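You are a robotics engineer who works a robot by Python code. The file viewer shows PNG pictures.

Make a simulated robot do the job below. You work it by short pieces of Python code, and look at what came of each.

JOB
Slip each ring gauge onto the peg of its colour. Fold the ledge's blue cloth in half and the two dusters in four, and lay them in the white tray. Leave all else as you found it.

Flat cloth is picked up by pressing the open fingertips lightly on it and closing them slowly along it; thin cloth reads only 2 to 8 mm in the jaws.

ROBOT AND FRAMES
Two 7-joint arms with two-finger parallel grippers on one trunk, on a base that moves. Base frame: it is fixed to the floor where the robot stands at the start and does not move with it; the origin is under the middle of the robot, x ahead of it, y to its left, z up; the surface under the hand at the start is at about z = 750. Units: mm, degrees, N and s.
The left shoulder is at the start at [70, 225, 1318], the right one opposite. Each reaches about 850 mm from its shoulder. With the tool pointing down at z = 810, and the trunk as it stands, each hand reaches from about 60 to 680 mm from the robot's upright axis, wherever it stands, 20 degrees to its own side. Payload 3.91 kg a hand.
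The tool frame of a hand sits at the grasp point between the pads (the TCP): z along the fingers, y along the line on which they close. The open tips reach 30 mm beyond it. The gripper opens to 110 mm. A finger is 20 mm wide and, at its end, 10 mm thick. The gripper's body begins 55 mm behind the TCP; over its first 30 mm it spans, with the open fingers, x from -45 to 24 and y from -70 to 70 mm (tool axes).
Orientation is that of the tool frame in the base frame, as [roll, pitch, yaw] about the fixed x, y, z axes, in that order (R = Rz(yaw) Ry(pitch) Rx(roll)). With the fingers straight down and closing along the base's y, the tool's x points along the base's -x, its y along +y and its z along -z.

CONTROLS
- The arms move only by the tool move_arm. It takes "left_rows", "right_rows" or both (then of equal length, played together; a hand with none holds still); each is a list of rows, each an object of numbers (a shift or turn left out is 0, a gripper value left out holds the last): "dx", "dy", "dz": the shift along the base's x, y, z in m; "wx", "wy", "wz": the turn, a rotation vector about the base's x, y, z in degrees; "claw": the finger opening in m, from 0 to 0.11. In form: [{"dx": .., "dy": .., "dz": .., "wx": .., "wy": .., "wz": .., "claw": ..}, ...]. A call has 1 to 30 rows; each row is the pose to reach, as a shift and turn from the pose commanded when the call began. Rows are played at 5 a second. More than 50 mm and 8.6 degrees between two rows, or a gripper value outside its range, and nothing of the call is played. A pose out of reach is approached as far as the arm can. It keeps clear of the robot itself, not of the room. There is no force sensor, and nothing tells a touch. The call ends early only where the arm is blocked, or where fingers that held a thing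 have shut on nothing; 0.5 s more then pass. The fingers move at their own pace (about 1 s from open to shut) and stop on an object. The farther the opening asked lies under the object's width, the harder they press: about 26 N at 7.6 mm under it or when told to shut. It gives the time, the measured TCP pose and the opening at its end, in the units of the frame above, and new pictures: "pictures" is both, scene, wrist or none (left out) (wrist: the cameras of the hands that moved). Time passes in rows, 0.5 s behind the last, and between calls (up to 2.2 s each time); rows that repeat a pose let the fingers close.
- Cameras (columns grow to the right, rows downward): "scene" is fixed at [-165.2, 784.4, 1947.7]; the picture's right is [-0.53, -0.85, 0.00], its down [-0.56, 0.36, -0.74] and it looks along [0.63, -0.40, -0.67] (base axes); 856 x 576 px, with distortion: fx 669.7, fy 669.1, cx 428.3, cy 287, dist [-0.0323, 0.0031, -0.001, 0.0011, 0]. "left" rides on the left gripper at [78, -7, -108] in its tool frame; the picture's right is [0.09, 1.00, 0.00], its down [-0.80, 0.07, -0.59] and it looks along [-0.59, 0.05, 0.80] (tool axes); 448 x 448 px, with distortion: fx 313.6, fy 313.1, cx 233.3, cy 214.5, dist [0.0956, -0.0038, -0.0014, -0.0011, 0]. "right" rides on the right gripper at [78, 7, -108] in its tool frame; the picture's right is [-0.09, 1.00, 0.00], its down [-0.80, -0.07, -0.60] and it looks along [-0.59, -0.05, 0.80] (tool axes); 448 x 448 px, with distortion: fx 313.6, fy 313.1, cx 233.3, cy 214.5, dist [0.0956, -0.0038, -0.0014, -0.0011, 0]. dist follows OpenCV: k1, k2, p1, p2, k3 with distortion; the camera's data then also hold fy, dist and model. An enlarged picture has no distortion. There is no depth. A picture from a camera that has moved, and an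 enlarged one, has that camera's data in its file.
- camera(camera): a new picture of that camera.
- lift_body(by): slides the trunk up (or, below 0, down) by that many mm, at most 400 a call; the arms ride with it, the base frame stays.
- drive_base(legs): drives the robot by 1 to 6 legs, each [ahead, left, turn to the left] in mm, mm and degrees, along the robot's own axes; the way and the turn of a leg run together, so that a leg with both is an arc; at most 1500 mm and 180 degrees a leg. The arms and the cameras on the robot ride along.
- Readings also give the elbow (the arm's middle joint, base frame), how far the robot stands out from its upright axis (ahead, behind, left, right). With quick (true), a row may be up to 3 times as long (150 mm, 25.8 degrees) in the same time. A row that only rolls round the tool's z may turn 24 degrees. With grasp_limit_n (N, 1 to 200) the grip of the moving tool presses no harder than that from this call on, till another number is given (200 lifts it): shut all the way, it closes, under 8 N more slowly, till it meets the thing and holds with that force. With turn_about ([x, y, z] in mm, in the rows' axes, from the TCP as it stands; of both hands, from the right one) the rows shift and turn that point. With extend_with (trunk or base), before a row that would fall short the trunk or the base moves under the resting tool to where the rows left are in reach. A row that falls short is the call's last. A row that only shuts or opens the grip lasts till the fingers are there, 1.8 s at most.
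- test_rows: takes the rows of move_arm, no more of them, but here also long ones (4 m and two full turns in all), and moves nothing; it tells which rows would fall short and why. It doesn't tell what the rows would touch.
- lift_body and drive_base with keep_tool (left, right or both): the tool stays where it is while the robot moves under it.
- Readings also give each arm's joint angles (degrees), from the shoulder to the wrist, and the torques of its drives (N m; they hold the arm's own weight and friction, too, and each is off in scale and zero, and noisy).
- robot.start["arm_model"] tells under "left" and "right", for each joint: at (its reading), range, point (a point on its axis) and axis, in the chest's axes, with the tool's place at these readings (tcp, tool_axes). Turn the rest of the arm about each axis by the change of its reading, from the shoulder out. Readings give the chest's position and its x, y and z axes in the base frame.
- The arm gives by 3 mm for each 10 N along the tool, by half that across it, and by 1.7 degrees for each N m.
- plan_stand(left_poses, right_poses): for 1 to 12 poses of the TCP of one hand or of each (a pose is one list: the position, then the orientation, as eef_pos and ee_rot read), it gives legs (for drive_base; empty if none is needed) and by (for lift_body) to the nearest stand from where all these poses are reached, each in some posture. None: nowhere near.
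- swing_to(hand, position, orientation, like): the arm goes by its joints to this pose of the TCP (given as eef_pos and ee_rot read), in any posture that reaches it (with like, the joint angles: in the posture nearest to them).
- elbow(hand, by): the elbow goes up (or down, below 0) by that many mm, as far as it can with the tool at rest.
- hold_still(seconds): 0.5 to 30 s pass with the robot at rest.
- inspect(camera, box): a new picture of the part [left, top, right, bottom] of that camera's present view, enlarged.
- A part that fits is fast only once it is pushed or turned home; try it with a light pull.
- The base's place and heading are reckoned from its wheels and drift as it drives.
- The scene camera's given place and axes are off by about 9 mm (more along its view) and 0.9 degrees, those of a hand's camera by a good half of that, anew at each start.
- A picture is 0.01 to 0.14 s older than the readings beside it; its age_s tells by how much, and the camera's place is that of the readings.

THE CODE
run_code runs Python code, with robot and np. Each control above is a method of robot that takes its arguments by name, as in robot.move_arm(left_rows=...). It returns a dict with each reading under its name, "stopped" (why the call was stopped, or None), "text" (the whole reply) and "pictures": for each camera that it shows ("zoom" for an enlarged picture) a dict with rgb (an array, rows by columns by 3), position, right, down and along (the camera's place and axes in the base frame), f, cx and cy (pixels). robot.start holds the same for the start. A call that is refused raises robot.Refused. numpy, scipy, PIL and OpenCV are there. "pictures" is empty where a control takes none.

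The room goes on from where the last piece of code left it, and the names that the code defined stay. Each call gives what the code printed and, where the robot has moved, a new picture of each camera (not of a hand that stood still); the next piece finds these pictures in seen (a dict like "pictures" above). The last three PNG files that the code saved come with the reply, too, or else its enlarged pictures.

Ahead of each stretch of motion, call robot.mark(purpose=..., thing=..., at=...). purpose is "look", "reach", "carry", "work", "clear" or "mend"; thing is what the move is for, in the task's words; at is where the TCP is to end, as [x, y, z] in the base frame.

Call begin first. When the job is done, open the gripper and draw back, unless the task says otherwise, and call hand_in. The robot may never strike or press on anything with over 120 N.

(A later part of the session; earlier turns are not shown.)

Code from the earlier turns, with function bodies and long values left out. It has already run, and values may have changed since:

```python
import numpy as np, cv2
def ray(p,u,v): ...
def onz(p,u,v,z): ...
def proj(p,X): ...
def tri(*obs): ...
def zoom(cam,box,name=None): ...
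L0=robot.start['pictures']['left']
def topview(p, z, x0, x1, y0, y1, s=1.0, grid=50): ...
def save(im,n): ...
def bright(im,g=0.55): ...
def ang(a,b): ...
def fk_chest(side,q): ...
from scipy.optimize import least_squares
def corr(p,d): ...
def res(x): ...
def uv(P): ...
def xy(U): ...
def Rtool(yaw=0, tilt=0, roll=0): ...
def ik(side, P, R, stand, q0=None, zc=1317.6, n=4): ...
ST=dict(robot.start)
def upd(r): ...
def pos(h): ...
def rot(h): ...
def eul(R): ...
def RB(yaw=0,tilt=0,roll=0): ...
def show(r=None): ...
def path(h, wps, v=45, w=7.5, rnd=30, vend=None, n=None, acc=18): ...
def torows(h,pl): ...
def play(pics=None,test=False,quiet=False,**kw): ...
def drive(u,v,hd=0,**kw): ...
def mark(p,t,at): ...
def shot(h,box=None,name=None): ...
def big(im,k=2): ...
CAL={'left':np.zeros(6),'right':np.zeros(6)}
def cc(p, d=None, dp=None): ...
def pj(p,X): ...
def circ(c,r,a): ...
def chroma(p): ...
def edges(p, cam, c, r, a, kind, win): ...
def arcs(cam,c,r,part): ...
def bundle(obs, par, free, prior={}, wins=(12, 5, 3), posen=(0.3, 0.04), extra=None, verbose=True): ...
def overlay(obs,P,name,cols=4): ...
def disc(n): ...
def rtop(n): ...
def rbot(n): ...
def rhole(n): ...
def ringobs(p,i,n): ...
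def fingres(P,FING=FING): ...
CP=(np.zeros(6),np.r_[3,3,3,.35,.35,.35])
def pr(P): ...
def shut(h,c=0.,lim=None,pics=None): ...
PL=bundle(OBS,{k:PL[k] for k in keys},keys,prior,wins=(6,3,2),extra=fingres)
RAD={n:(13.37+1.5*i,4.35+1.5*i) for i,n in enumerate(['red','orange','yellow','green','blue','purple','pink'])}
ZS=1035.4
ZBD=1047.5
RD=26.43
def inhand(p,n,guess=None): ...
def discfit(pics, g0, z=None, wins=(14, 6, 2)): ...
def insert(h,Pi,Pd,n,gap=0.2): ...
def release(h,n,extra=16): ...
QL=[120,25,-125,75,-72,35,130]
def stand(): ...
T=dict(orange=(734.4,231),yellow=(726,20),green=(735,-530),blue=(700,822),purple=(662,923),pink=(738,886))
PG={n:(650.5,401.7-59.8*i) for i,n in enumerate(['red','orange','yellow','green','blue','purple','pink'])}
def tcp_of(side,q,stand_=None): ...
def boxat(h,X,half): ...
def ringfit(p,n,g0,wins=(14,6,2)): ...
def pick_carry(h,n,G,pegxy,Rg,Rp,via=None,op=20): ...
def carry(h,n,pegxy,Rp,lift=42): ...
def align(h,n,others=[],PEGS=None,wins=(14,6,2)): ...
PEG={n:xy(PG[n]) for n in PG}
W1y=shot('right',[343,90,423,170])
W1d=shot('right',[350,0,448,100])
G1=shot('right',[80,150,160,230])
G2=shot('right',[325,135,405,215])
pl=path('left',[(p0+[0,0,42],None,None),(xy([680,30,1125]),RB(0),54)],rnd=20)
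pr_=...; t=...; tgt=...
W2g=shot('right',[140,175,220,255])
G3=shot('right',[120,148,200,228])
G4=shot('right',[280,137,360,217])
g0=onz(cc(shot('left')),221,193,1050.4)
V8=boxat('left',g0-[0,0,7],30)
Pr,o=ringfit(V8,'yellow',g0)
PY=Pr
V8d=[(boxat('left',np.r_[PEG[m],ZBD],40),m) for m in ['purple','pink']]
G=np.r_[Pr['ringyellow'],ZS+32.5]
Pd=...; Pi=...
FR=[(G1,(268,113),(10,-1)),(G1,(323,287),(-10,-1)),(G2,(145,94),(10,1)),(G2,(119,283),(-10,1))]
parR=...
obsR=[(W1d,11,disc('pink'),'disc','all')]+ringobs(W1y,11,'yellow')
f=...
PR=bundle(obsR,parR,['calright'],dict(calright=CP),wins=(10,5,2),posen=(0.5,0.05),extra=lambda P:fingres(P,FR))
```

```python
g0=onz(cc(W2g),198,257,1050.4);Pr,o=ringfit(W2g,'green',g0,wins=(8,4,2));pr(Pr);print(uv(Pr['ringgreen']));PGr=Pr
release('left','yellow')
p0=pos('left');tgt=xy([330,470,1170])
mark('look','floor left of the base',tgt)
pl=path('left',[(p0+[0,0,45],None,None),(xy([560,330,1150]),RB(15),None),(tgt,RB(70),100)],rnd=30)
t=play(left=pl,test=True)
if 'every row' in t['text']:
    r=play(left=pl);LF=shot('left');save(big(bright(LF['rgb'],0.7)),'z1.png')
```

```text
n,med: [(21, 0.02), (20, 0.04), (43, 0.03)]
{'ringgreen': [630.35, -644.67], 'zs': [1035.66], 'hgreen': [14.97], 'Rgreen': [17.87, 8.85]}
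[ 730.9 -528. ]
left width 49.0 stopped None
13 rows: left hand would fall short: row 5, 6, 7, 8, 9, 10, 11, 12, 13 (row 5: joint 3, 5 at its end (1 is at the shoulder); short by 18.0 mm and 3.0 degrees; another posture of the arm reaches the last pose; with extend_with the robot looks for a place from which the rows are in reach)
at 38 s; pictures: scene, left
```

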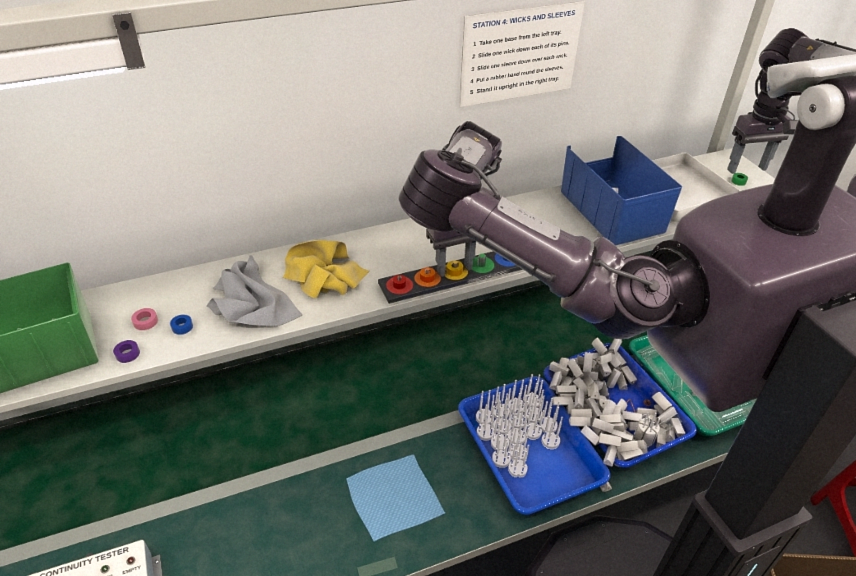

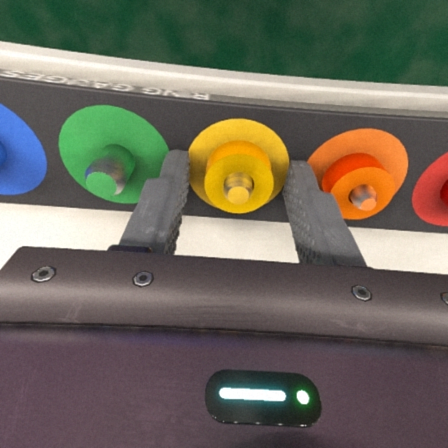

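```python
for via,tg,R_ in [([520,300,1110],[340,430,960],RB(70)),([520,290,1110],[330,380,950],RB(70)),([520,290,1110],[330,380,1000],RB(70,0,0)),([520,290,1110],[330,380,1050],RB(70,15,0))]:
    pl=path('left',[(p0+[0,0,42],None,None),(xy(via),RB(15),None),(xy(tg),R_,100)],rnd=30)
    print(tg);t=play(left=pl,test=True)
def ik1(side,P,R,stand,q0,zc=1317.3):
    return ik(side,P,R,stand,q0,zc,n=1)
for B in [(160,300,-12),(160,320,-15),(160,280,-10),(165,260,-8),(165,300,-8)]:
  print(B,'green',ik1('right',[*PG['green'],1080],Rtool(0),B,QL))
  for n in ['blue','purple','pink']:
    print(n,ik1('left',[*T[n],1068],Rtool(10),B,QL),ik1('left',[*T[n],1116],Rtool(10),B,QL)[0],ik1('left',[*PG[n],1080],Rtool(-35),B,QL),ik1('left',[*PG[n],1116],Rtool(-35),B,QL)[0])
```

```text
[340, 430, 960]
14 rows: left hand would fall short: row 6, 7, 8, 9, 10, 11, 12, 13, 14 (row 6: joint 3, 5 at its end (1 is at the shoulder); short by 5.0 mm and 1.0 degrees; another posture of the arm reaches the last pose; with extend_with the robot looks for a place from which the rows are in reach)
[330, 380, 950]
14 rows: left hand would fall short: row 7, 8, 9, 10, 11, 12, 13, 14 (row 7: joint 3, 5 at its end (1 is at the shoulder); short by 18.0 mm and 4.0 degrees; another posture of the arm reaches the last pose; with extend_with the robot looks for a place from which the rows are in reach)
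[330, 380, 1000]
14 rows: left hand would fall short: row 7, 8, 9, 10, 11, 12, 13, 14 (row 7: joint 3, 5 at its end (1 is at the shoulder); short by 22.0 mm and 5.0 degrees; another posture of the arm reaches the last pose; with extend_with the robot looks for a place from which the rows are in reach)
[330, 380, 1050]
14 rows: left hand would fall short: row 7, 8, 9, 10, 11, 12, 13, 14 (row 7: joint 3, 5 at its end (1 is at the shoulder); short by 27.0 mm and 7.0 degrees; the last pose is in reach with the trunk moved by 100.0 mm; with extend_with the robot looks for a place from which the rows are in reach)
(160, 300, -12) green (0.0, array([ 110.,    2., -113.,   80.,  -72.,   23.,  155.]))
blue (0.0, array([ 129.,   72., -145.,   64.,  -80.,   17.,   99.])) 23.6 (0.0, array([ 110.,    0., -115.,   76.,  -71.,   25.,  143.])) 0.0
purple (0.0, array([ 124.,   73., -145.,   43.,  -81.,   23.,   79.])) 30.6 (0.0, array([ 108.,  -13., -116.,   60.,  -72.,   30.,  140.])) 0.0
pink (0.1, array([  97.,   51., -145.,   16.,  -79.,   48.,   79.])) 11.1 (18.5, array([ 100.,  -21., -107.,   42.,  -81.,   21.,  131.])) 19.4
(160, 320, -15) green (0.0, array([ 109.,    1., -113.,   78.,  -72.,   24.,  152.]))
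blue (9.8, array([ 133.,   78., -145.,   67.,  -82.,   13.,  101.])) 41.5 (0.0, array([ 109.,    1., -114.,   75.,  -72.,   25.,  144.])) 0.0
purple (0.0, array([-25., 106.,  -2.,  56., -74.,  27.,  88.])) 0.0 (0.0, array([ 107.,  -12., -116.,   58.,  -74.,   30.,  140.])) 0.0
pink (0.0, array([ 114.,   64., -145.,   37.,  -78.,   33.,   87.])) 14.2 (18.9, array([ 102.,  -21., -112.,   42.,  -78.,   27.,  135.])) 19.7
(160, 280, -10) green (0.0, array([ 110.,    2., -112.,   80.,  -72.,   23.,  158.]))
blue (0.0, array([ 123.,   68., -143.,   58.,  -78.,   21.,   96.])) 12.4 (0.0, array([ 111.,    1., -115.,   78.,  -70.,   25.,  142.])) 0.0
purple (0.0, array([ 113.,   66., -145.,   33.,  -79.,   33.,   76.])) 20.1 (0.0, array([ 108.,  -11., -115.,   63.,  -72.,   29.,  140.])) 0.0
pink (11.3, array([  97.,   50., -145.,   15.,  -77.,   49.,   80.])) 17.8 (13.8, array([ 100.,  -21., -105.,   43.,  -82.,   20.,  130.])) 14.8
(165, 260, -8) green (0.0, array([ 110.,    2., -112.,   82.,  -72.,   23.,  161.]))
blue (0.0, array([ 120.,   64., -144.,   53.,  -76.,   26.,   94.])) 5.5 (0.0, array([ 110.,    2., -113.,   80.,  -71.,   24.,  141.])) 0.0
purple (1.1, array([  98.,   56., -145.,   15.,  -80.,   48.,   69.])) 16.5 (0.0, array([ 109.,  -10., -114.,   67.,  -72.,   28.,  140.])) 0.0
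pink (20.1, array([  96.,   49., -145.,   15.,  -75.,   49.,   80.])) 25.7 (7.7, array([ 101.,  -21., -106.,   46.,  -82.,   21.,  130.])) 8.7
(165, 300, -8) green (0.0, array([ 110.,    9., -112.,   86.,  -72.,   21.,  159.]))
blue (0.0, array([ 122.,   67., -140.,   63.,  -78.,   20.,  101.])) 5.2 (0.0, array([ 109.,   -6., -113.,   72.,  -72.,   26.,  140.])) 0.0
purple (0.0, array([ 120.,   68., -145.,   45.,  -78.,   27.,   83.])) 18.0 (0.0, array([ 107.,  -19., -116.,   54.,  -74.,   31.,  137.])) 0.0
pink (1.6, array([  97.,   46., -145.,   17.,  -78.,   49.,   81.])) 9.0 (34.9, array([  98.,  -21., -100.,   46.,  -82.,   15.,  131.])) 35.6
at 38 s; pictures: scene
```

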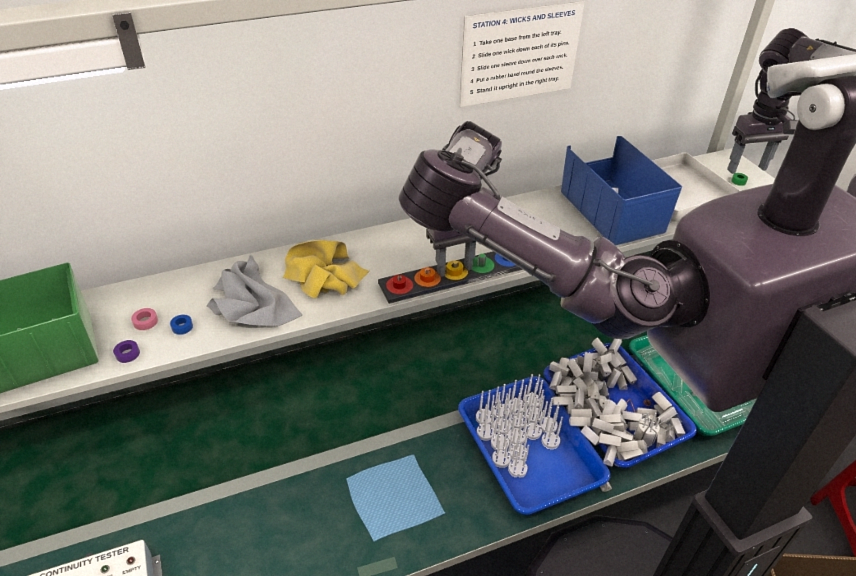

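```python
for vias,tg,R_ in [([[520,270,1110],[470,270,980]],[350,330,920],RB(70)),([[520,270,1110],[470,270,980]],[340,400,910],RB(70)),([[520,250,1110],[450,250,1000]],[370,260,970],RB(75,0,-15))]:
    pl=path('left',[(p0+[0,0,42],None,None)]+[(xy(v),RB(15+20*i),None) for i,v in enumerate(vias)]+[(xy(tg),R_,100)],rnd=30)
    print(tg);t=play(left=pl,test=True)
for B in [(160,290,-10),(160,270,-10),(160,250,-8)]:
  print(B)
  for n in ['blue','purple','pink']:
    print(n,ik1('left',[*T[n],1068],Rtool(35,14),B,QL),ik1('left',[*T[n],1116],Rtool(35,14),B,QL)[0],ik1('left',[*PG[n],1080],Rtool(-45,14),B,QL),ik1('left',[*PG[n],1116],Rtool(-45,14),B,QL)[0])
zb=zoom('scene',[500,470,856,576]);save(bright(zb['rgb'],0.45),'z1.png')
```

```text
[350, 330, 920]
14 rows: left hand would fall short: row 7, 8, 9, 10, 11, 12, 13, 14 (row 7: joint 5, 7 at its end (1 is at the shoulder); short by 31.0 mm and 5.0 degrees; another posture of the arm reaches the last pose; with extend_with the robot looks for a place from which the rows are in reach)
[340, 400, 910]
14 rows: left hand would fall short: row 7, 8, 9, 10, 11 (row 7: joint 5, 7 at its end (1 is at the shoulder); short by 31.0 mm and 5.0 degrees; another posture of the arm reaches the last pose; with extend_with the robot looks for a place from which the rows are in reach)
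[370, 260, 970]
15 rows: left hand would fall short: row 6, 7, 8, 9, 10, 11, 12, 13, 14, 15 (row 6: joint 5, 7 at its end (1 is at the shoulder); short by 27.0 mm and 4.0 degrees; the last pose is in reach with the trunk moved by 50.0 mm; with extend_with the robot looks for a place from which the rows are in reach)
(160, 290, -10)
blue (0.0, array([ 126.,   84., -129.,   78.,  -77.,   -4.,  127.])) 0.0 (0.0, array([ 111.,    9., -113.,   92.,  -60.,   10.,  140.])) 0.0
purple (0.0, array([ 123.,   90., -123.,   63.,  -78.,   -4.,  107.])) 8.5 (0.0, array([ 108.,   -2., -111.,   79.,  -62.,   12.,  139.])) 0.0
pink (0.0, array([ 122.,   71., -142.,   55.,  -66.,   13.,  120.])) 0.0 (0.0, array([ 105.,  -14., -110.,   63.,  -65.,   14.,  136.])) 0.0
(160, 270, -10)
blue (0.0, array([ 126.,   84., -130.,   74.,  -76.,   -3.,  124.])) 0.0 (0.0, array([ 110.,   13., -112.,   95.,  -61.,    8.,  138.])) 0.0
purple (0.0, array([ 125.,   87., -127.,   57.,  -76.,   -1.,  104.])) 0.7 (0.0, array([ 109.,    2., -111.,   84.,  -62.,   10.,  139.])) 0.0
pink (0.0, array([ 118.,   69., -140.,   49.,  -66.,   16.,  117.])) 0.0 (0.0, array([ 107.,   -9., -110.,   69.,  -64.,   14.,  137.])) 0.0
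(160, 250, -8)
blue (0.0, array([ 127.,   79., -136.,   70.,  -72.,    2.,  123.])) 0.0 (0.0, array([ 111.,   14., -113.,   96.,  -60.,    9.,  137.])) 0.0
purple (0.0, array([ 127.,   80., -138.,   51.,  -71.,    9.,  105.])) 0.0 (0.0, array([ 110.,    3., -112.,   86.,  -61.,   11.,  139.])) 0.0
pink (0.0, array([ 114.,   63., -144.,   42.,  -61.,   25.,  118.])) 0.0 (0.0, array([ 107.,   -8., -110.,   72.,  -63.,   13.,  137.])) 0.0
at 38 s; pictures: scene, z1.png
```

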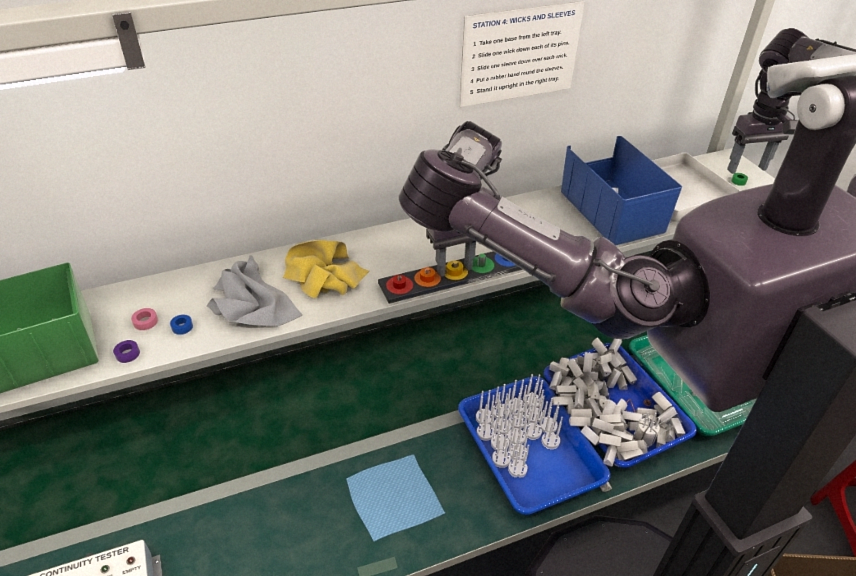

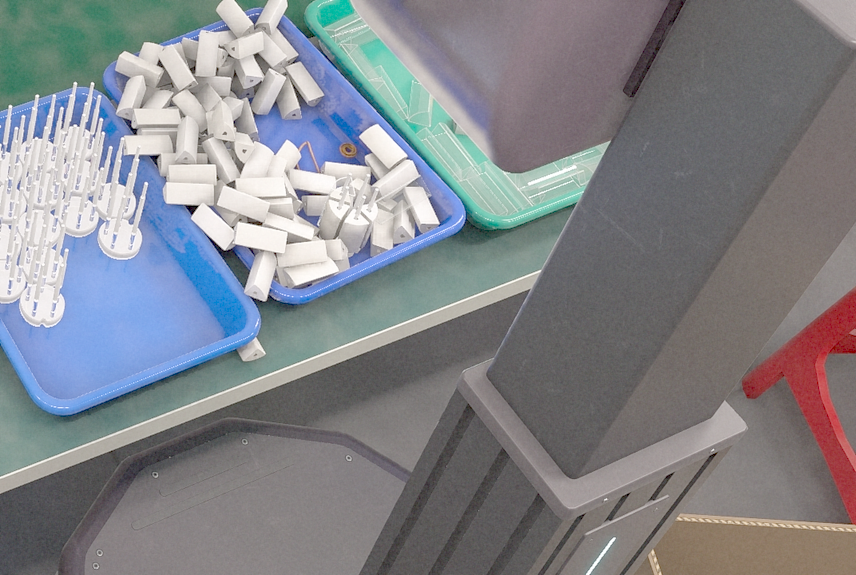

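```python
b=np.array(ST['robot x, y, heading'][:2])
for z in [150,200,250,300]:
    print(z,[np.round(uv(onz(cc(zb),*q,z))[:2]-uv(b)).tolist() for q in [(60,565),(125,462),(220,420),(350,434)]])
for z in [200,300,400]:
    print('bin',z,[np.round(uv(onz(L0,*q,z))).tolist() for q in [(277,0),(350,17),(360,0)]],'box',[np.round(uv(onz(cc(zb),*q,z))).tolist() for q in [(680,515),(856,525),(652,560)]])
p0=pos('left');mark('clear','yellow ring gauge',xy([650,340,1130]))
pl=path('left',[(p0+[0,0,42],None,None),(xy([660,340,1130]),RB(10,8),60)],rnd=20)
t=play(left=pl,test=True)
if 'every row' in t['text']: play(left=pl,quiet=True)
G=np.r_[PGr['ringgreen'],ZS+32.5];mark('reach','green ring gauge',G)
pl=path('right',[(G+xy([-25,0,50]),RB(-15),56)],vend=10)
t=play(right=pl,test=True)
if 'every row' in t['text']:
    play(right=pl)
    W3=boxat('right',np.r_[PGr['ringgreen'],1043],30);Pr,o=ringfit(W3,'green',PGr['ringgreen']);pr(Pr);overlay(o,Pr,'z1.png')
```

```text
150 [[203.0, 168.0], [286.0, 36.0], [292.0, -101.0], [218.0, -240.0]]
200 [[185.0, 184.0], [265.0, 56.0], [271.0, -77.0], [200.0, -213.0]]
250 [[167.0, 201.0], [245.0, 76.0], [251.0, -54.0], [181.0, -185.0]]
300 [[149.0, 217.0], [225.0, 96.0], [230.0, -30.0], [163.0, -158.0]]
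bin 200 [[179.0, 806.0, 200.0], [165.0, 1027.0, 200.0], [124.0, 1035.0, 200.0]] box [[134.0, -521.0, 200.0], [51.0, -702.0, 200.0], [105.0, -452.0, 200.0]]
bin 300 [[176.0, 794.0, 300.0], [164.0, 995.0, 300.0], [126.0, 1002.0, 300.0]] box [[110.0, -449.0, 300.0], [32.0, -620.0, 300.0], [82.0, -384.0, 300.0]]
bin 400 [[174.0, 781.0, 400.0], [163.0, 963.0, 400.0], [129.0, 969.0, 400.0]] box [[85.0, -377.0, 400.0], [12.0, -538.0, 400.0], [59.0, -316.0, 400.0]]
5 rows: every row is in reach
5 rows: every row is in reach
left uvz [ 659.5  340.2 1129.8] rpy [-179.7    7.8 -179.8] w 60.0 q [ 132.   56. -133.  100.  -74.   15.  138.] el [ 359.  459. 1428.]
right uvz [ 706.3 -528.5 1117.5] rpy [-180.    -0.2  155.2] w 57.5 q [ 122.   46. -148.   56.  -75.   36.  109.] el [ 419. -442. 1419.]
t 41.6 base uv [155.6 -11.5] 0.8 chest z 1318.1 stopped None
n,med: [(38, 0.02), (29, 0.04), (68, 0.03)]
{'ringgreen': [630.48, -644.61], 'zs': [1036.0], 'hgreen': [14.97], 'Rgreen': [17.87, 8.85]}
at 42 s; pictures: scene, right, left, z1.png
```

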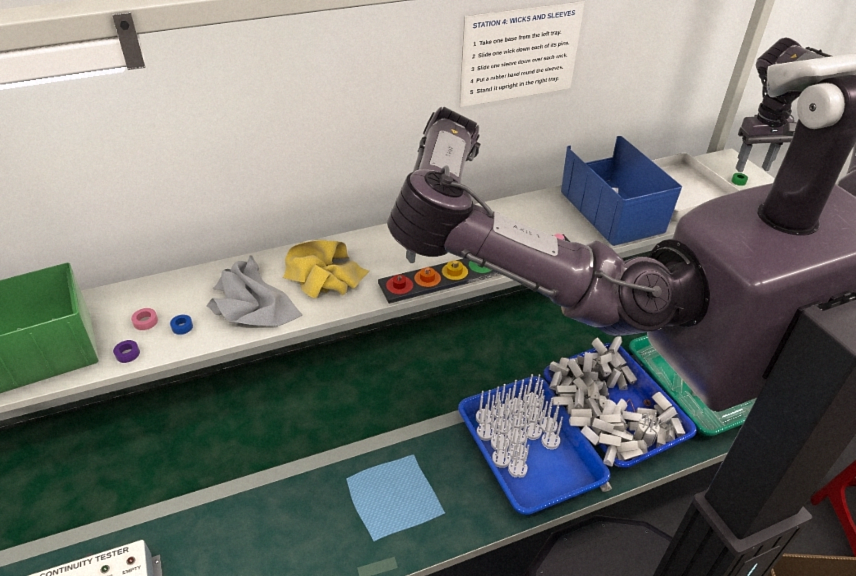

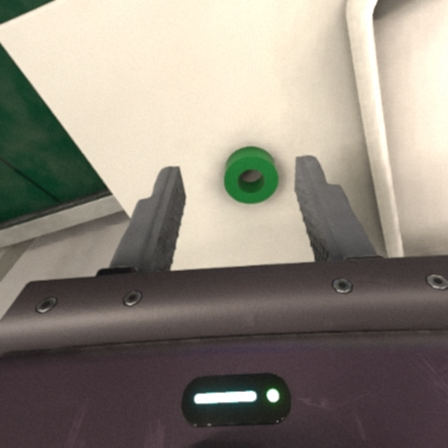

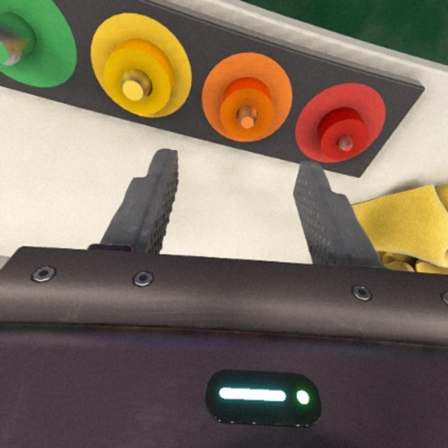

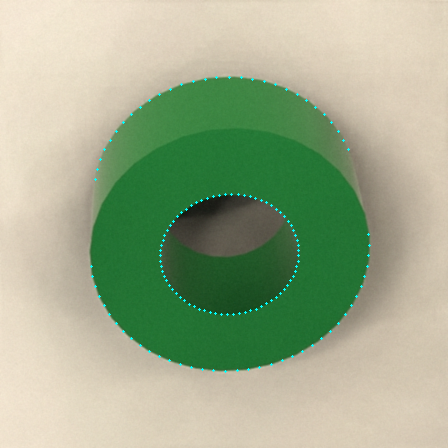

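```python
G=np.r_[Pr['ringgreen'],1036+32.5]
if pick_carry('right','green',G,None,RB(-15),None):
    p0=pos('right');mark('carry','green ring gauge',np.r_[PEG['green'],ZBD+32.5])
    pr_=path('right',[(p0+[0,0,45],None,None),(xy([690,-400,1170]),RB(-10),None),(xy([670,-310,1232]),RB(-5),None),(xy([650,-140,1235]),RB(5),None)],rnd=30,vend=20)
    pl=path('left',[(xy([670,350,1180]),RB(25,14),70)],n=6)
    t=play(left=pl,right=pr_,test=True)
    if 'every row' in t['text']:
        play(left=pl,right=pr_,quiet=True);r=drive(160,250,-8)
```

```text
4 rows: every row is in reach
aim [ 630.5 -644.6 1068.5] got [ 629.9 -644.  1068.6]
right width 34.0 stopped None
12 rows: every row is in reach
STOPPED t: 54.4
left_eef_pos: [802.2, 390.1, 1179.6]
left_ee_rot: [179.9, 13.9, -173.4]
left_gripper_width: 70.8
left_joint angles: [137.6, 55.2, -131.0, 100.4, -79.2, 12.1, 153.2]
left_joint torques: [11.21, -8.64, 6.91, -1.94, 0.32, -0.21, 0.06]
left_elbow: [534.0, 590.0, 1443.0]
right_eef_pos: [627.9, -68.1, 1235.2]
right_ee_rot: [-180.0, 0.0, 166.3]
right_gripper_width: 34.0
right_joint angles: [139.9, 23.6, -125.7, 95.8, -74.1, 43.0, 149.7]
right_joint torques: [14.89, -2.25, 5.72, -4.72, -0.19, -0.23, 0.27]
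right_elbow: [345.0, -182.0, 1524.0]
trunk travel left (down, up): [-812.0, 128.0]
robot x, y, heading: [200.7, 212.4, -17.7]
stands out: [550.0, 260.0, 540.0, 410.0]
chest position: [204.2, 211.5, 1316.5]
chest axes: [[0.952, -0.306, -0.0041], [0.306, 0.952, -0.001], [0.0042, -0.0004, 1.0]]
stopped in leg 1: the robot was blocked (the scanner: something stands in the base's way); the commanded pose is now the measured one
left uvz [ 724.1  520.9 1179.6] rpy [ 179.9   13.9 -173.4] w 70.8 q [ 138.   55. -131.  100.  -79.   12.  153.] el [ 426.  672. 1443.]
right uvz [ 630.3   39.8 1235.2] rpy [-180.     0.   166.3] w 34.0 q [ 140.   24. -126.   96.  -74.   43.  150.] el [ 371. -121. 1524.]
t 54.4 base uv [161.6 243.5] -7.9 chest z 1316.5 stopped stopped in leg 1: the robot was blocked (the scanner: something stands in the base's way); the commanded pose is now the measured one
at 54 s; pictures: scene, right, left
```

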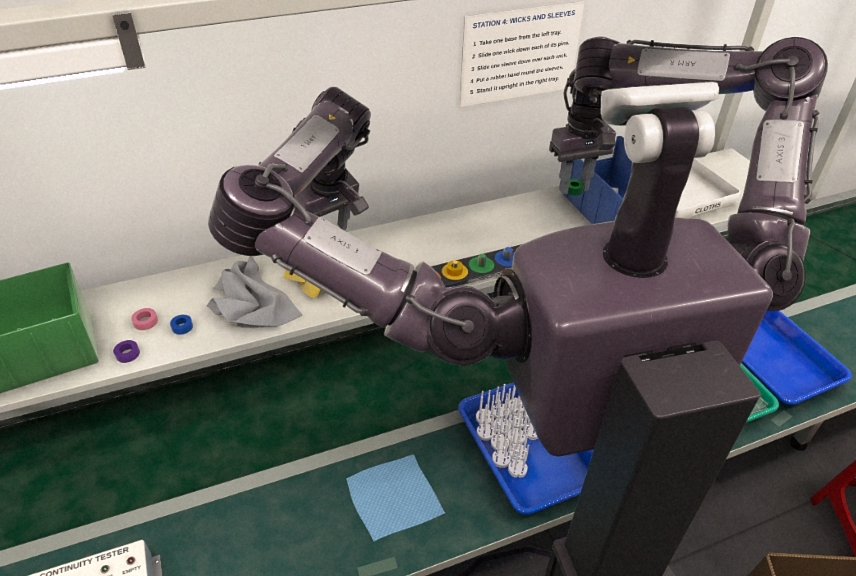

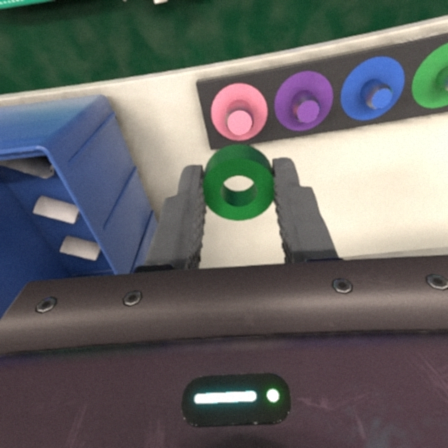

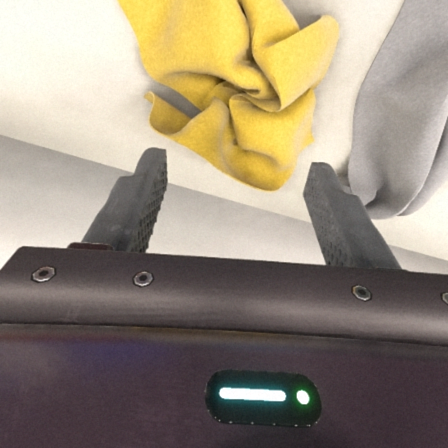

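```python
LY=shot('left');LYz=shot('left',[110,0,350,200])
W4=shot('right');c4=cc(W4)
gs={'pink':onz(c4,239,111,ZBD),'purple':onz(c4,304,100,ZBD),'blue':onz(c4,373,88,ZBD)}
for m in gs: print(m,gs[m][:2]-PEG[m])
sh=np.mean([gs[m][:2]-PEG[m] for m in gs],0)
PEG2={m:PEG[m]+sh for m in PEG}
W4d=[(boxat('right',np.r_[PEG2[m],ZBD],40),m) for m in gs]
Pd,od=discfit(W4d,PEG2);pr(Pd)
def board(Pd,names):
    order=['red','orange','yellow','green','blue','purple','pink'];i=np.array([order.index(m) for m in names]);X=np.array([Pd['peg'+m] for m in names])
    d=(X[i.argmax()]-X[i.argmin()]);d=d/np.linalg.norm(d)*59.9;o=(X-i[:,None]*d).mean(0);print('board dir',np.degrees(np.arctan2(-d[0],-d[1])))
    return {m:o+k*d for k,m in enumerate(order)}
PEG=board(Pd,list(gs));print({m:uv(PEG[m]).round(1).tolist() for m in PEG})
H=np.r_[PEG['green'],1116];mark('carry','green ring gauge',np.r_[PEG['green'],ZBD+32.5])
pl=path('right',[(H+xy([0,-25,25]),RB(5),None),(H,None,None)],rnd=20)
t=play(right=pl,test=True)
if 'every row' in t['text']:
    play(right=pl);Pi,Pd=align('right','green',['blue'])
```

```text
pink [-2.4 -2.6]
purple [-2.4 -1.9]
blue [-1.7 -2.3]
n,med: [(72, 0.03), (72, 0.04), (72, 0.04)]
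{'pegpink': [647.61, -72.19], 'pegpurple': [657.88, -13.23], 'pegblue': [668.19, 45.76], 'zb': [1047.95], 'rd': [26.43]}
board dir 9.898659118205073
{'red': [651.1, 398.5], 'orange': [651.0, 338.6], 'yellow': [650.9, 278.7], 'green': [650.7, 218.8], 'blue': [650.6, 158.9], 'purple': [650.5, 99.0], 'pink': [650.4, 39.1]}
7 rows: every row is in reach
left uvz [ 723.8  520.9 1179.8] rpy [ 179.9   13.9 -173.5] w 70.8 q [ 138.   55. -131.  101.  -79.   12.  153.] el [ 426.  672. 1444.]
right uvz [ 650.5  218.7 1115.5] rpy [179.9   0.3 175.1] w 34.0 q [ 120.   -0. -117.   83.  -66.   32.  161.] el [ 463.   -6. 1456.]
t 56.2 base uv [161.6 243.5] -7.9 chest z 1316.1 stopped None
n,med: [(39, 0.02), (72, 0.02), (29, 0.02)]
n,med: [(55, 0.04), (72, 0.03)]
{'c': [679.05, 104.62, 1097.37], 't': [-0.07, -0.0]}
{'peggreen': [679.01, 105.17], 'pegblue': [668.72, 46.15], 'zb': [1047.66], 'rd': [26.43]}
ring in tool [-0.8 -0.1 18.1] err [-0.   0.6]
at 56 s; pictures: scene, right, z1.png
```

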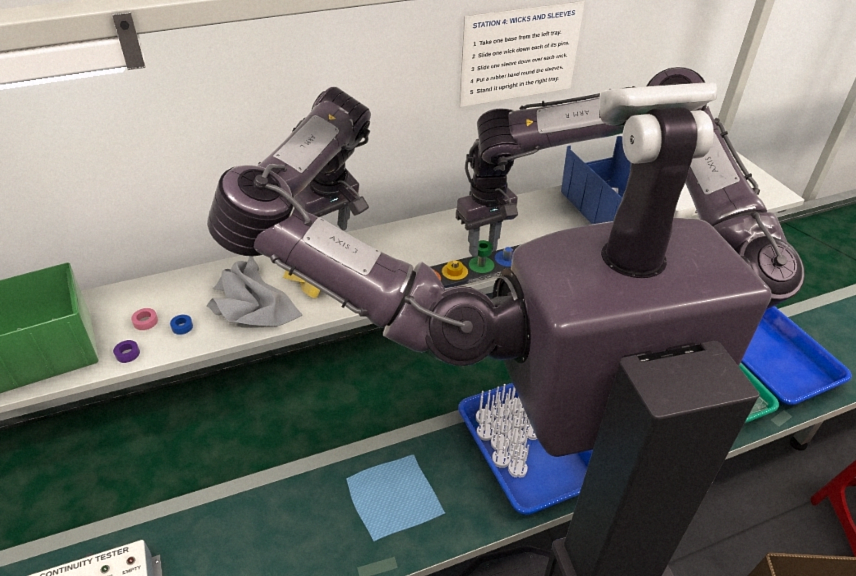

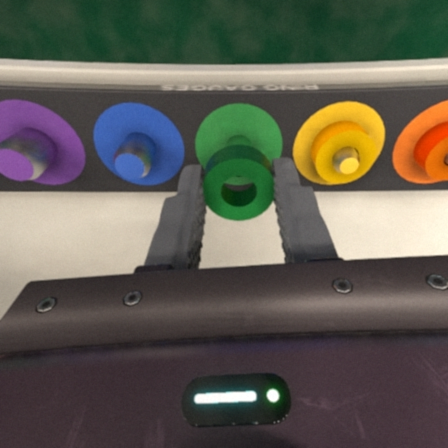

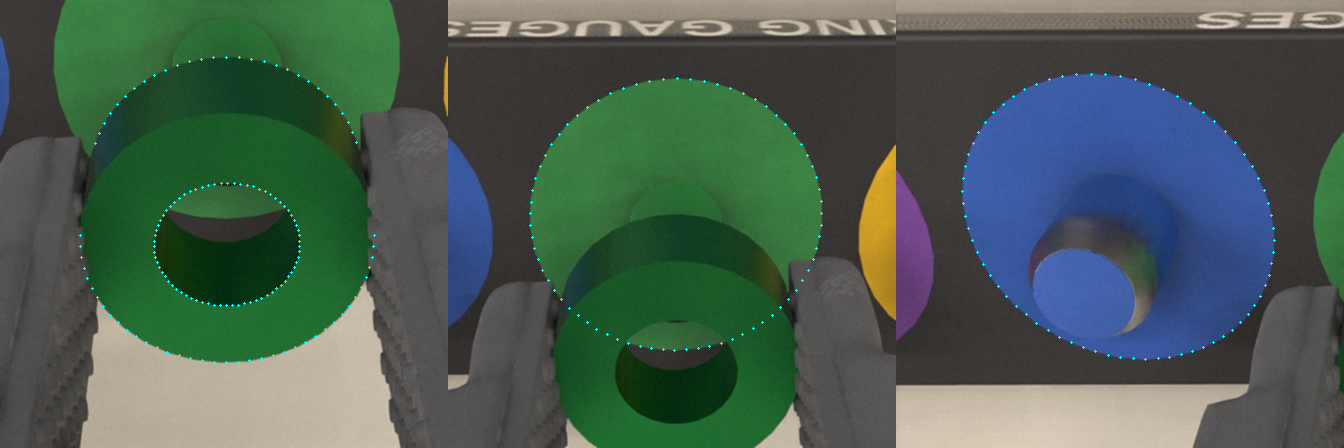

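```python
PEG=board(Pd,['green','blue'])
r=insert('right',Pi,Pd,'green')
V5=shot('right',[163,100,303,240],'z1.png')
p0=pos('right')
for tg in [[500,-60,1000],[520,-80,1080],[640,-130,1235]]:
    via=[(xy([540,120,1115]),RB(5),None)] if tg[2]<1200 else [(xy([640,40,1225]),RB(5),None)]
    pl=path('right',[(p0+[0,0,42],None,None)]+via+[(xy(tg),RB(-5),None)],rnd=30);print(tg);play(right=pl,test=True)
```

```text
board dir 9.883602074636448
corr [-0.   0.6] down 34.53635318948686
left uvz [ 724.2  521.2 1179.5] rpy [ 179.9   13.9 -173.4] w 70.8 q [ 138.   55. -131.  100.  -79.   12.  153.] el [ 426.  672. 1443.]
right uvz [ 650.8  219.  1081. ] rpy [-179.9    0.2  175.2] w 34.0 q [ 116.   -1. -118.   83.  -64.   28.  161.] el [ 473.   -5. 1437.]
t 58.1 base uv [161.6 243.5] -7.9 chest z 1316.1 stopped None
aim [ 678.2  105.4 1081. ] got [ 678.6  105.  1081. ]
[500, -60, 1000]
12 rows: every row is in reach
[520, -80, 1080]
11 rows: every row is in reach
[640, -130, 1235]
12 rows: every row is in reach
at 58 s; pictures: scene, right, z1.png
```

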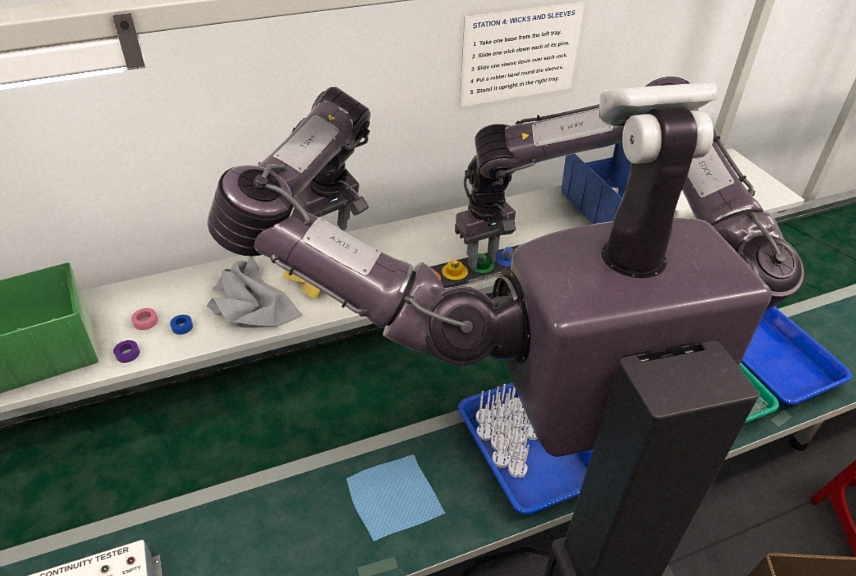

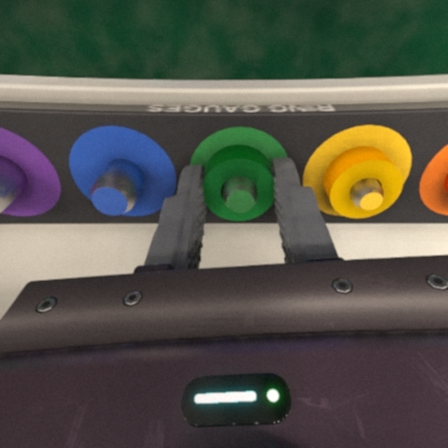

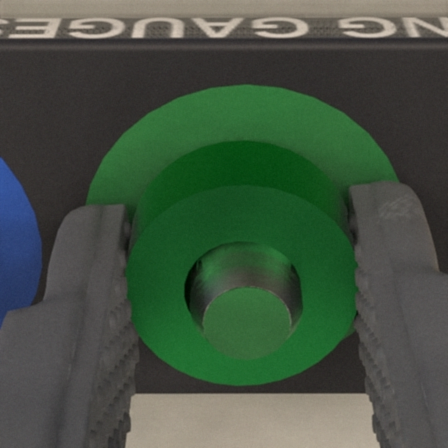

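```python
release('right','green')
p0=pos('right');mark('clear','green ring gauge',xy([490,-100,1000]))
pl=path('right',[(p0+[0,0,42],None,None),(xy([530,110,1115]),RB(5),None),(xy([490,-100,1000]),RB(-5),None)],rnd=30)
t=play(right=pl,test=True)
if 'every row' in t['text']: play(right=pl,quiet=True)
mark('reach','blue ring gauge',xy([700,820,1068]))
pl=path('left',[(xy([690,700,1170]),RB(30,14),None),(xy([660,790,1135]),RB(35,14),70)],rnd=40)
t=play(left=pl,test=True)
if 'every row' in t['text']: play(left=pl)
LB=shot('left');save(big(LB['rgb']),'z1.png');zb=zoom('scene',[0,240,200,400],'z2.png')
```

```text
right width 52.0 stopped None
13 rows: every row is in reach
9 rows: left hand would fall short: row 5, 6, 7, 8, 9 (row 5: joint 3, 5 at its end (1 is at the shoulder); short by 32.0 mm and 2.0 degrees; another posture of the arm reaches the last pose; with extend_with the robot looks for a place from which the rows are in reach)
at 63 s; pictures: scene, right, z1.png, z2.png
```

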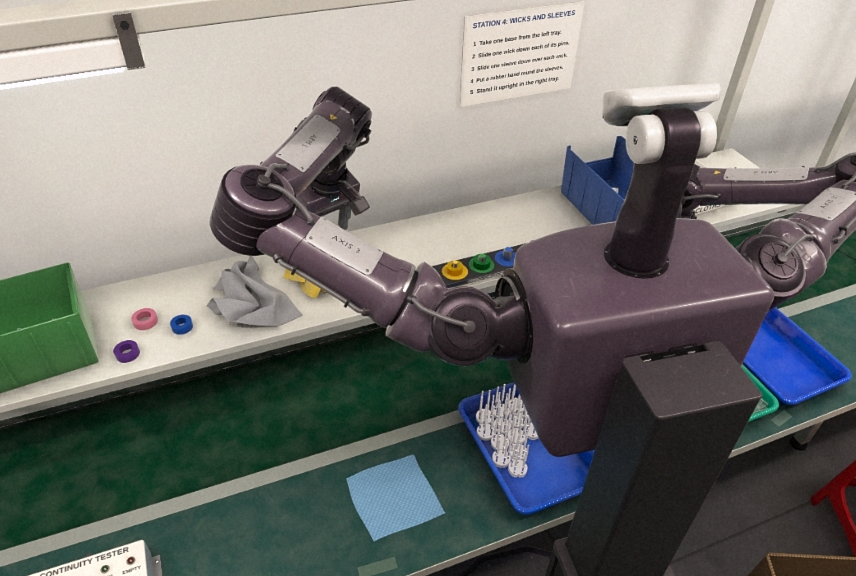

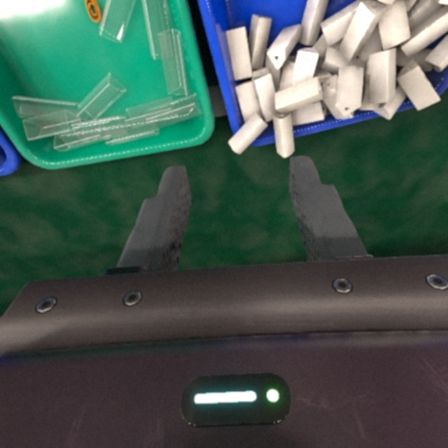

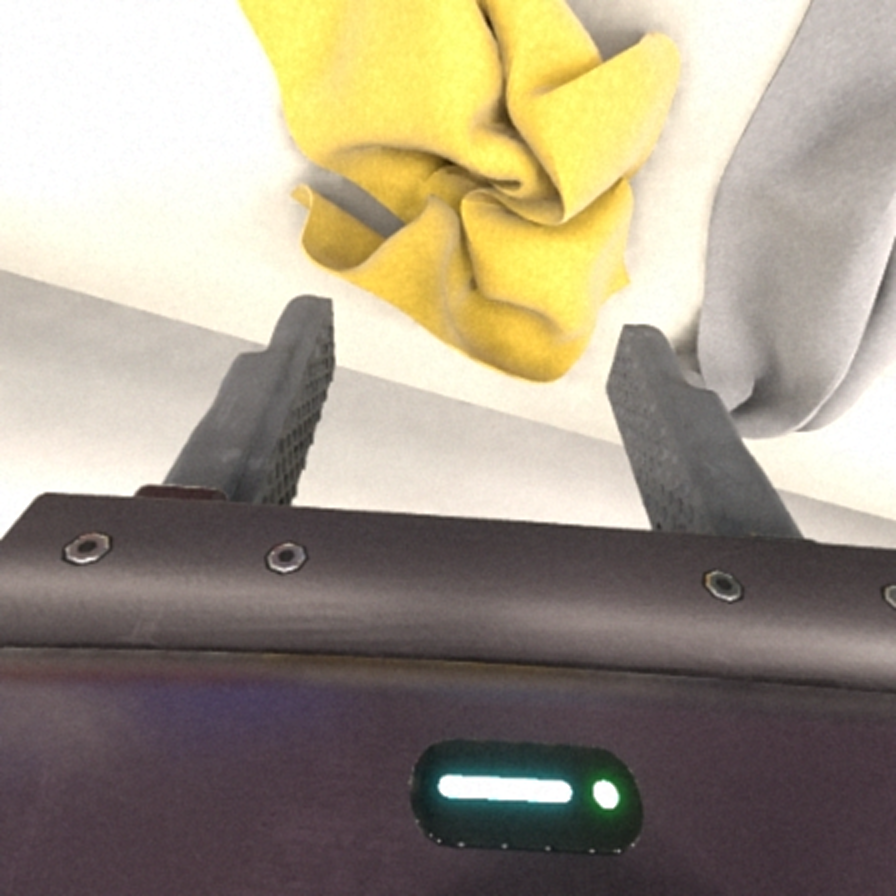

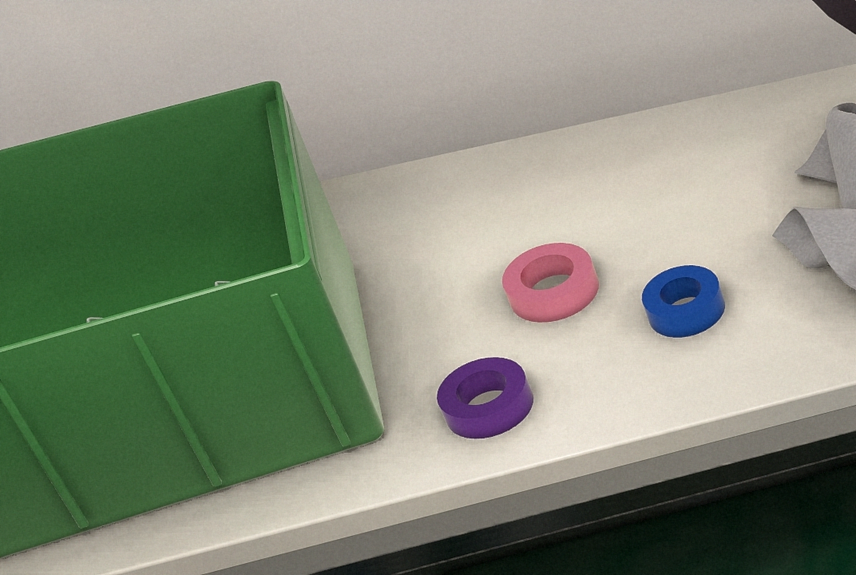

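```python
B=stand();zb_=cc(zb)
for n,q in dict(blue=(683,287),purple=(485,383),pink=(549,270)).items(): T[n]=uv(onz(zb_,*q,1050.4))[:2];print(n,T[n])
print('bin',uv(onz(zb_,383,436,1035.4)),uv(onz(zb_,310,258,1150)),uv(onz(zb_,310,258,1170)),uv(onz(zb_,278,83,1160)))
for zc in [1317,1380,1440]:
  for tl in [14]:
    print(zc,tl,'via',ik1('left',[690,700,1160],Rtool(30,tl),B,QL,zc),ik1('left',[660,790,1135],Rtool(35,tl),B,QL,zc))
    for n in ['blue','purple','pink']:
        print(n,ik1('left',[*T[n],1068],Rtool(25,tl),B,QL,zc),ik1('left',[*T[n],1125],Rtool(25,tl),B,QL,zc),ik1('left',[*PG[n],1080],Rtool(-45,tl),B,QL,zc),ik1('left',[*PG[n],1116],Rtool(-45,tl),B,QL,zc)[0])
```

```text
blue [699.4 821.2]
purple [663.9 921.8]
pink [737.2 885.8]
bin [ 660.   974.4 1035.4] [ 670.4  972.7 1150. ] [ 646.2  966.6 1170. ] [ 799.   983.8 1160. ]
1317 14 via (14.9, array([ 148.,   73., -145.,   89.,  -82.,    4.,  138.])) (28.1, array([ 147.,   81., -145.,   77.,  -82.,   -1.,  125.]))
blue (0.0, array([ 128.,   80., -136.,   68.,  -71.,    4.,  111.])) (0.0, array([ 136.,   79., -135.,   67.,  -80.,    3.,  109.])) (0.0, array([ 112.,   15., -113.,   98.,  -60.,    8.,  137.])) 0.0
purple (0.0, array([ 127.,   79., -141.,   48.,  -69.,   14.,   94.])) (0.0, array([ 134.,   77., -139.,   45.,  -78.,   11.,   89.])) (0.0, array([ 109.,    4., -111.,   87.,  -62.,   10.,  138.])) 0.0
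pink (0.0, array([ 112.,   64., -141.,   39.,  -62.,   27.,  105.])) (0.0, array([ 120.,   61., -145.,   36.,  -69.,   29.,  101.])) (0.0, array([ 107.,   -7., -110.,   74.,  -63.,   13.,  137.])) 0.0
1380 14 via (0.0, array([ 130.,   81., -129.,   92.,  -81.,   -4.,  137.])) (0.0, array([ 123.,   90., -121.,   83.,  -81.,   -8.,  125.]))
blue (0.0, array([ 117.,   79., -137.,   68.,  -60.,    7.,  114.])) (0.0, array([ 127.,   80., -136.,   69.,  -70.,    4.,  111.])) (0.0, array([ 103.,   14., -115.,   95.,  -57.,    1.,  134.])) 0.0
purple (0.0, array([ 112.,   78., -139.,   49.,  -57.,   19.,  100.])) (0.0, array([ 126.,   79., -141.,   49.,  -68.,   15.,   95.])) (0.0, array([ 101.,    3., -113.,   85.,  -59.,    3.,  136.])) 0.0
pink (0.0, array([ 103.,   63., -144.,   40.,  -49.,   30.,  114.])) (0.0, array([ 112.,   64., -143.,   40.,  -60.,   28.,  107.])) (0.0, array([ 100.,   -8., -113.,   72.,  -59.,    8.,  136.])) 0.0
1440 14 via (0.0, array([ 123.,   81., -133.,   92.,  -71.,   -5.,  138.])) (0.0, array([ 118.,   89., -128.,   83.,  -69.,   -7.,  126.]))
blue (0.0, array([ 107.,   74., -141.,   66.,  -47.,   11.,  120.])) (0.0, array([ 118.,   78., -140.,   68.,  -59.,    8.,  115.])) (0.0, array([  95.,   13., -117.,   91.,  -54.,   -4.,  131.])) 0.0
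purple (0.0, array([ 100.,   74., -143.,   48.,  -41.,   26.,  111.])) (0.0, array([ 114.,   78., -142.,   50.,  -56.,   20.,  102.])) (0.0, array([  94.,    2., -116.,   80.,  -55.,   -1.,  133.])) 0.0
pink (0.0, array([  89.,   60., -140.,   35.,  -39.,   33.,  120.])) (0.0, array([ 103.,   63., -144.,   40.,  -48.,   31.,  114.])) (0.0, array([  90.,   -9., -112.,   66.,  -58.,    0.,  130.])) 0.0
at 63 s; pictures: none, as the robot has not moved
```

```python
def head(yaw): return xy([np.cos(np.radians(yaw)),np.sin(np.radians(yaw)),0])
def gpose(rxy,yaw,tl,zs=ZS):
    t=np.radians(tl);return np.r_[rxy,zs+2.2+30*np.cos(t)+10*np.sin(t)]-head(yaw)*22*np.sin(t)
mark('reach','blue ring gauge',gpose(xy(T['blue']),35,14))
r=upd(robot.lift_body(by=80));show()
pl=path('left',[(xy([690,690,1185]),RB(30,14),None),(xy([665,795,1125]),RB(35,14),62)],rnd=40)
t=play(left=pl,test=True)
if 'every row' in t['text']:
    play(left=pl)
    LB=shot('left');save(big(LB['rgb']),'z1.png')
```

```text
left uvz [ 724.2  520.2 1258.7] rpy [ 179.8   13.9 -173.4] w 70.8 q [ 137.   55. -131.  100.  -79.   12.  153.] el [ 427.  672. 1523.]
right uvz [ 490.8 -100.5 1079.6] rpy [179.8   0.1 165.4] w 52.0 q [ 115.   68. -130.  123.  -71.   -1.  139.] el [ 280. -276. 1440.]
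t 64.2 base uv [161.6 243.5] -7.9 chest z 1397.4 stopped None
10 rows: every row is in reach
left uvz [ 665.2  794.8 1126.7] rpy [-179.9   13.9 -155.1] w 62.8 q [ 125.   90. -128.   82.  -76.   -7.  124.] el [ 323.  750. 1397.]
right uvz [ 490.6  -99.4 1080.5] rpy [179.9   0.1 165.4] w 52.0 q [ 115.   68. -130.  123.  -71.   -1.  139.] el [ 280. -276. 1439.]
t 67.2 base uv [161.6 243.5] -7.9 chest z 1396.1 stopped None
at 67 s; pictures: scene, right, left, z1.png
```

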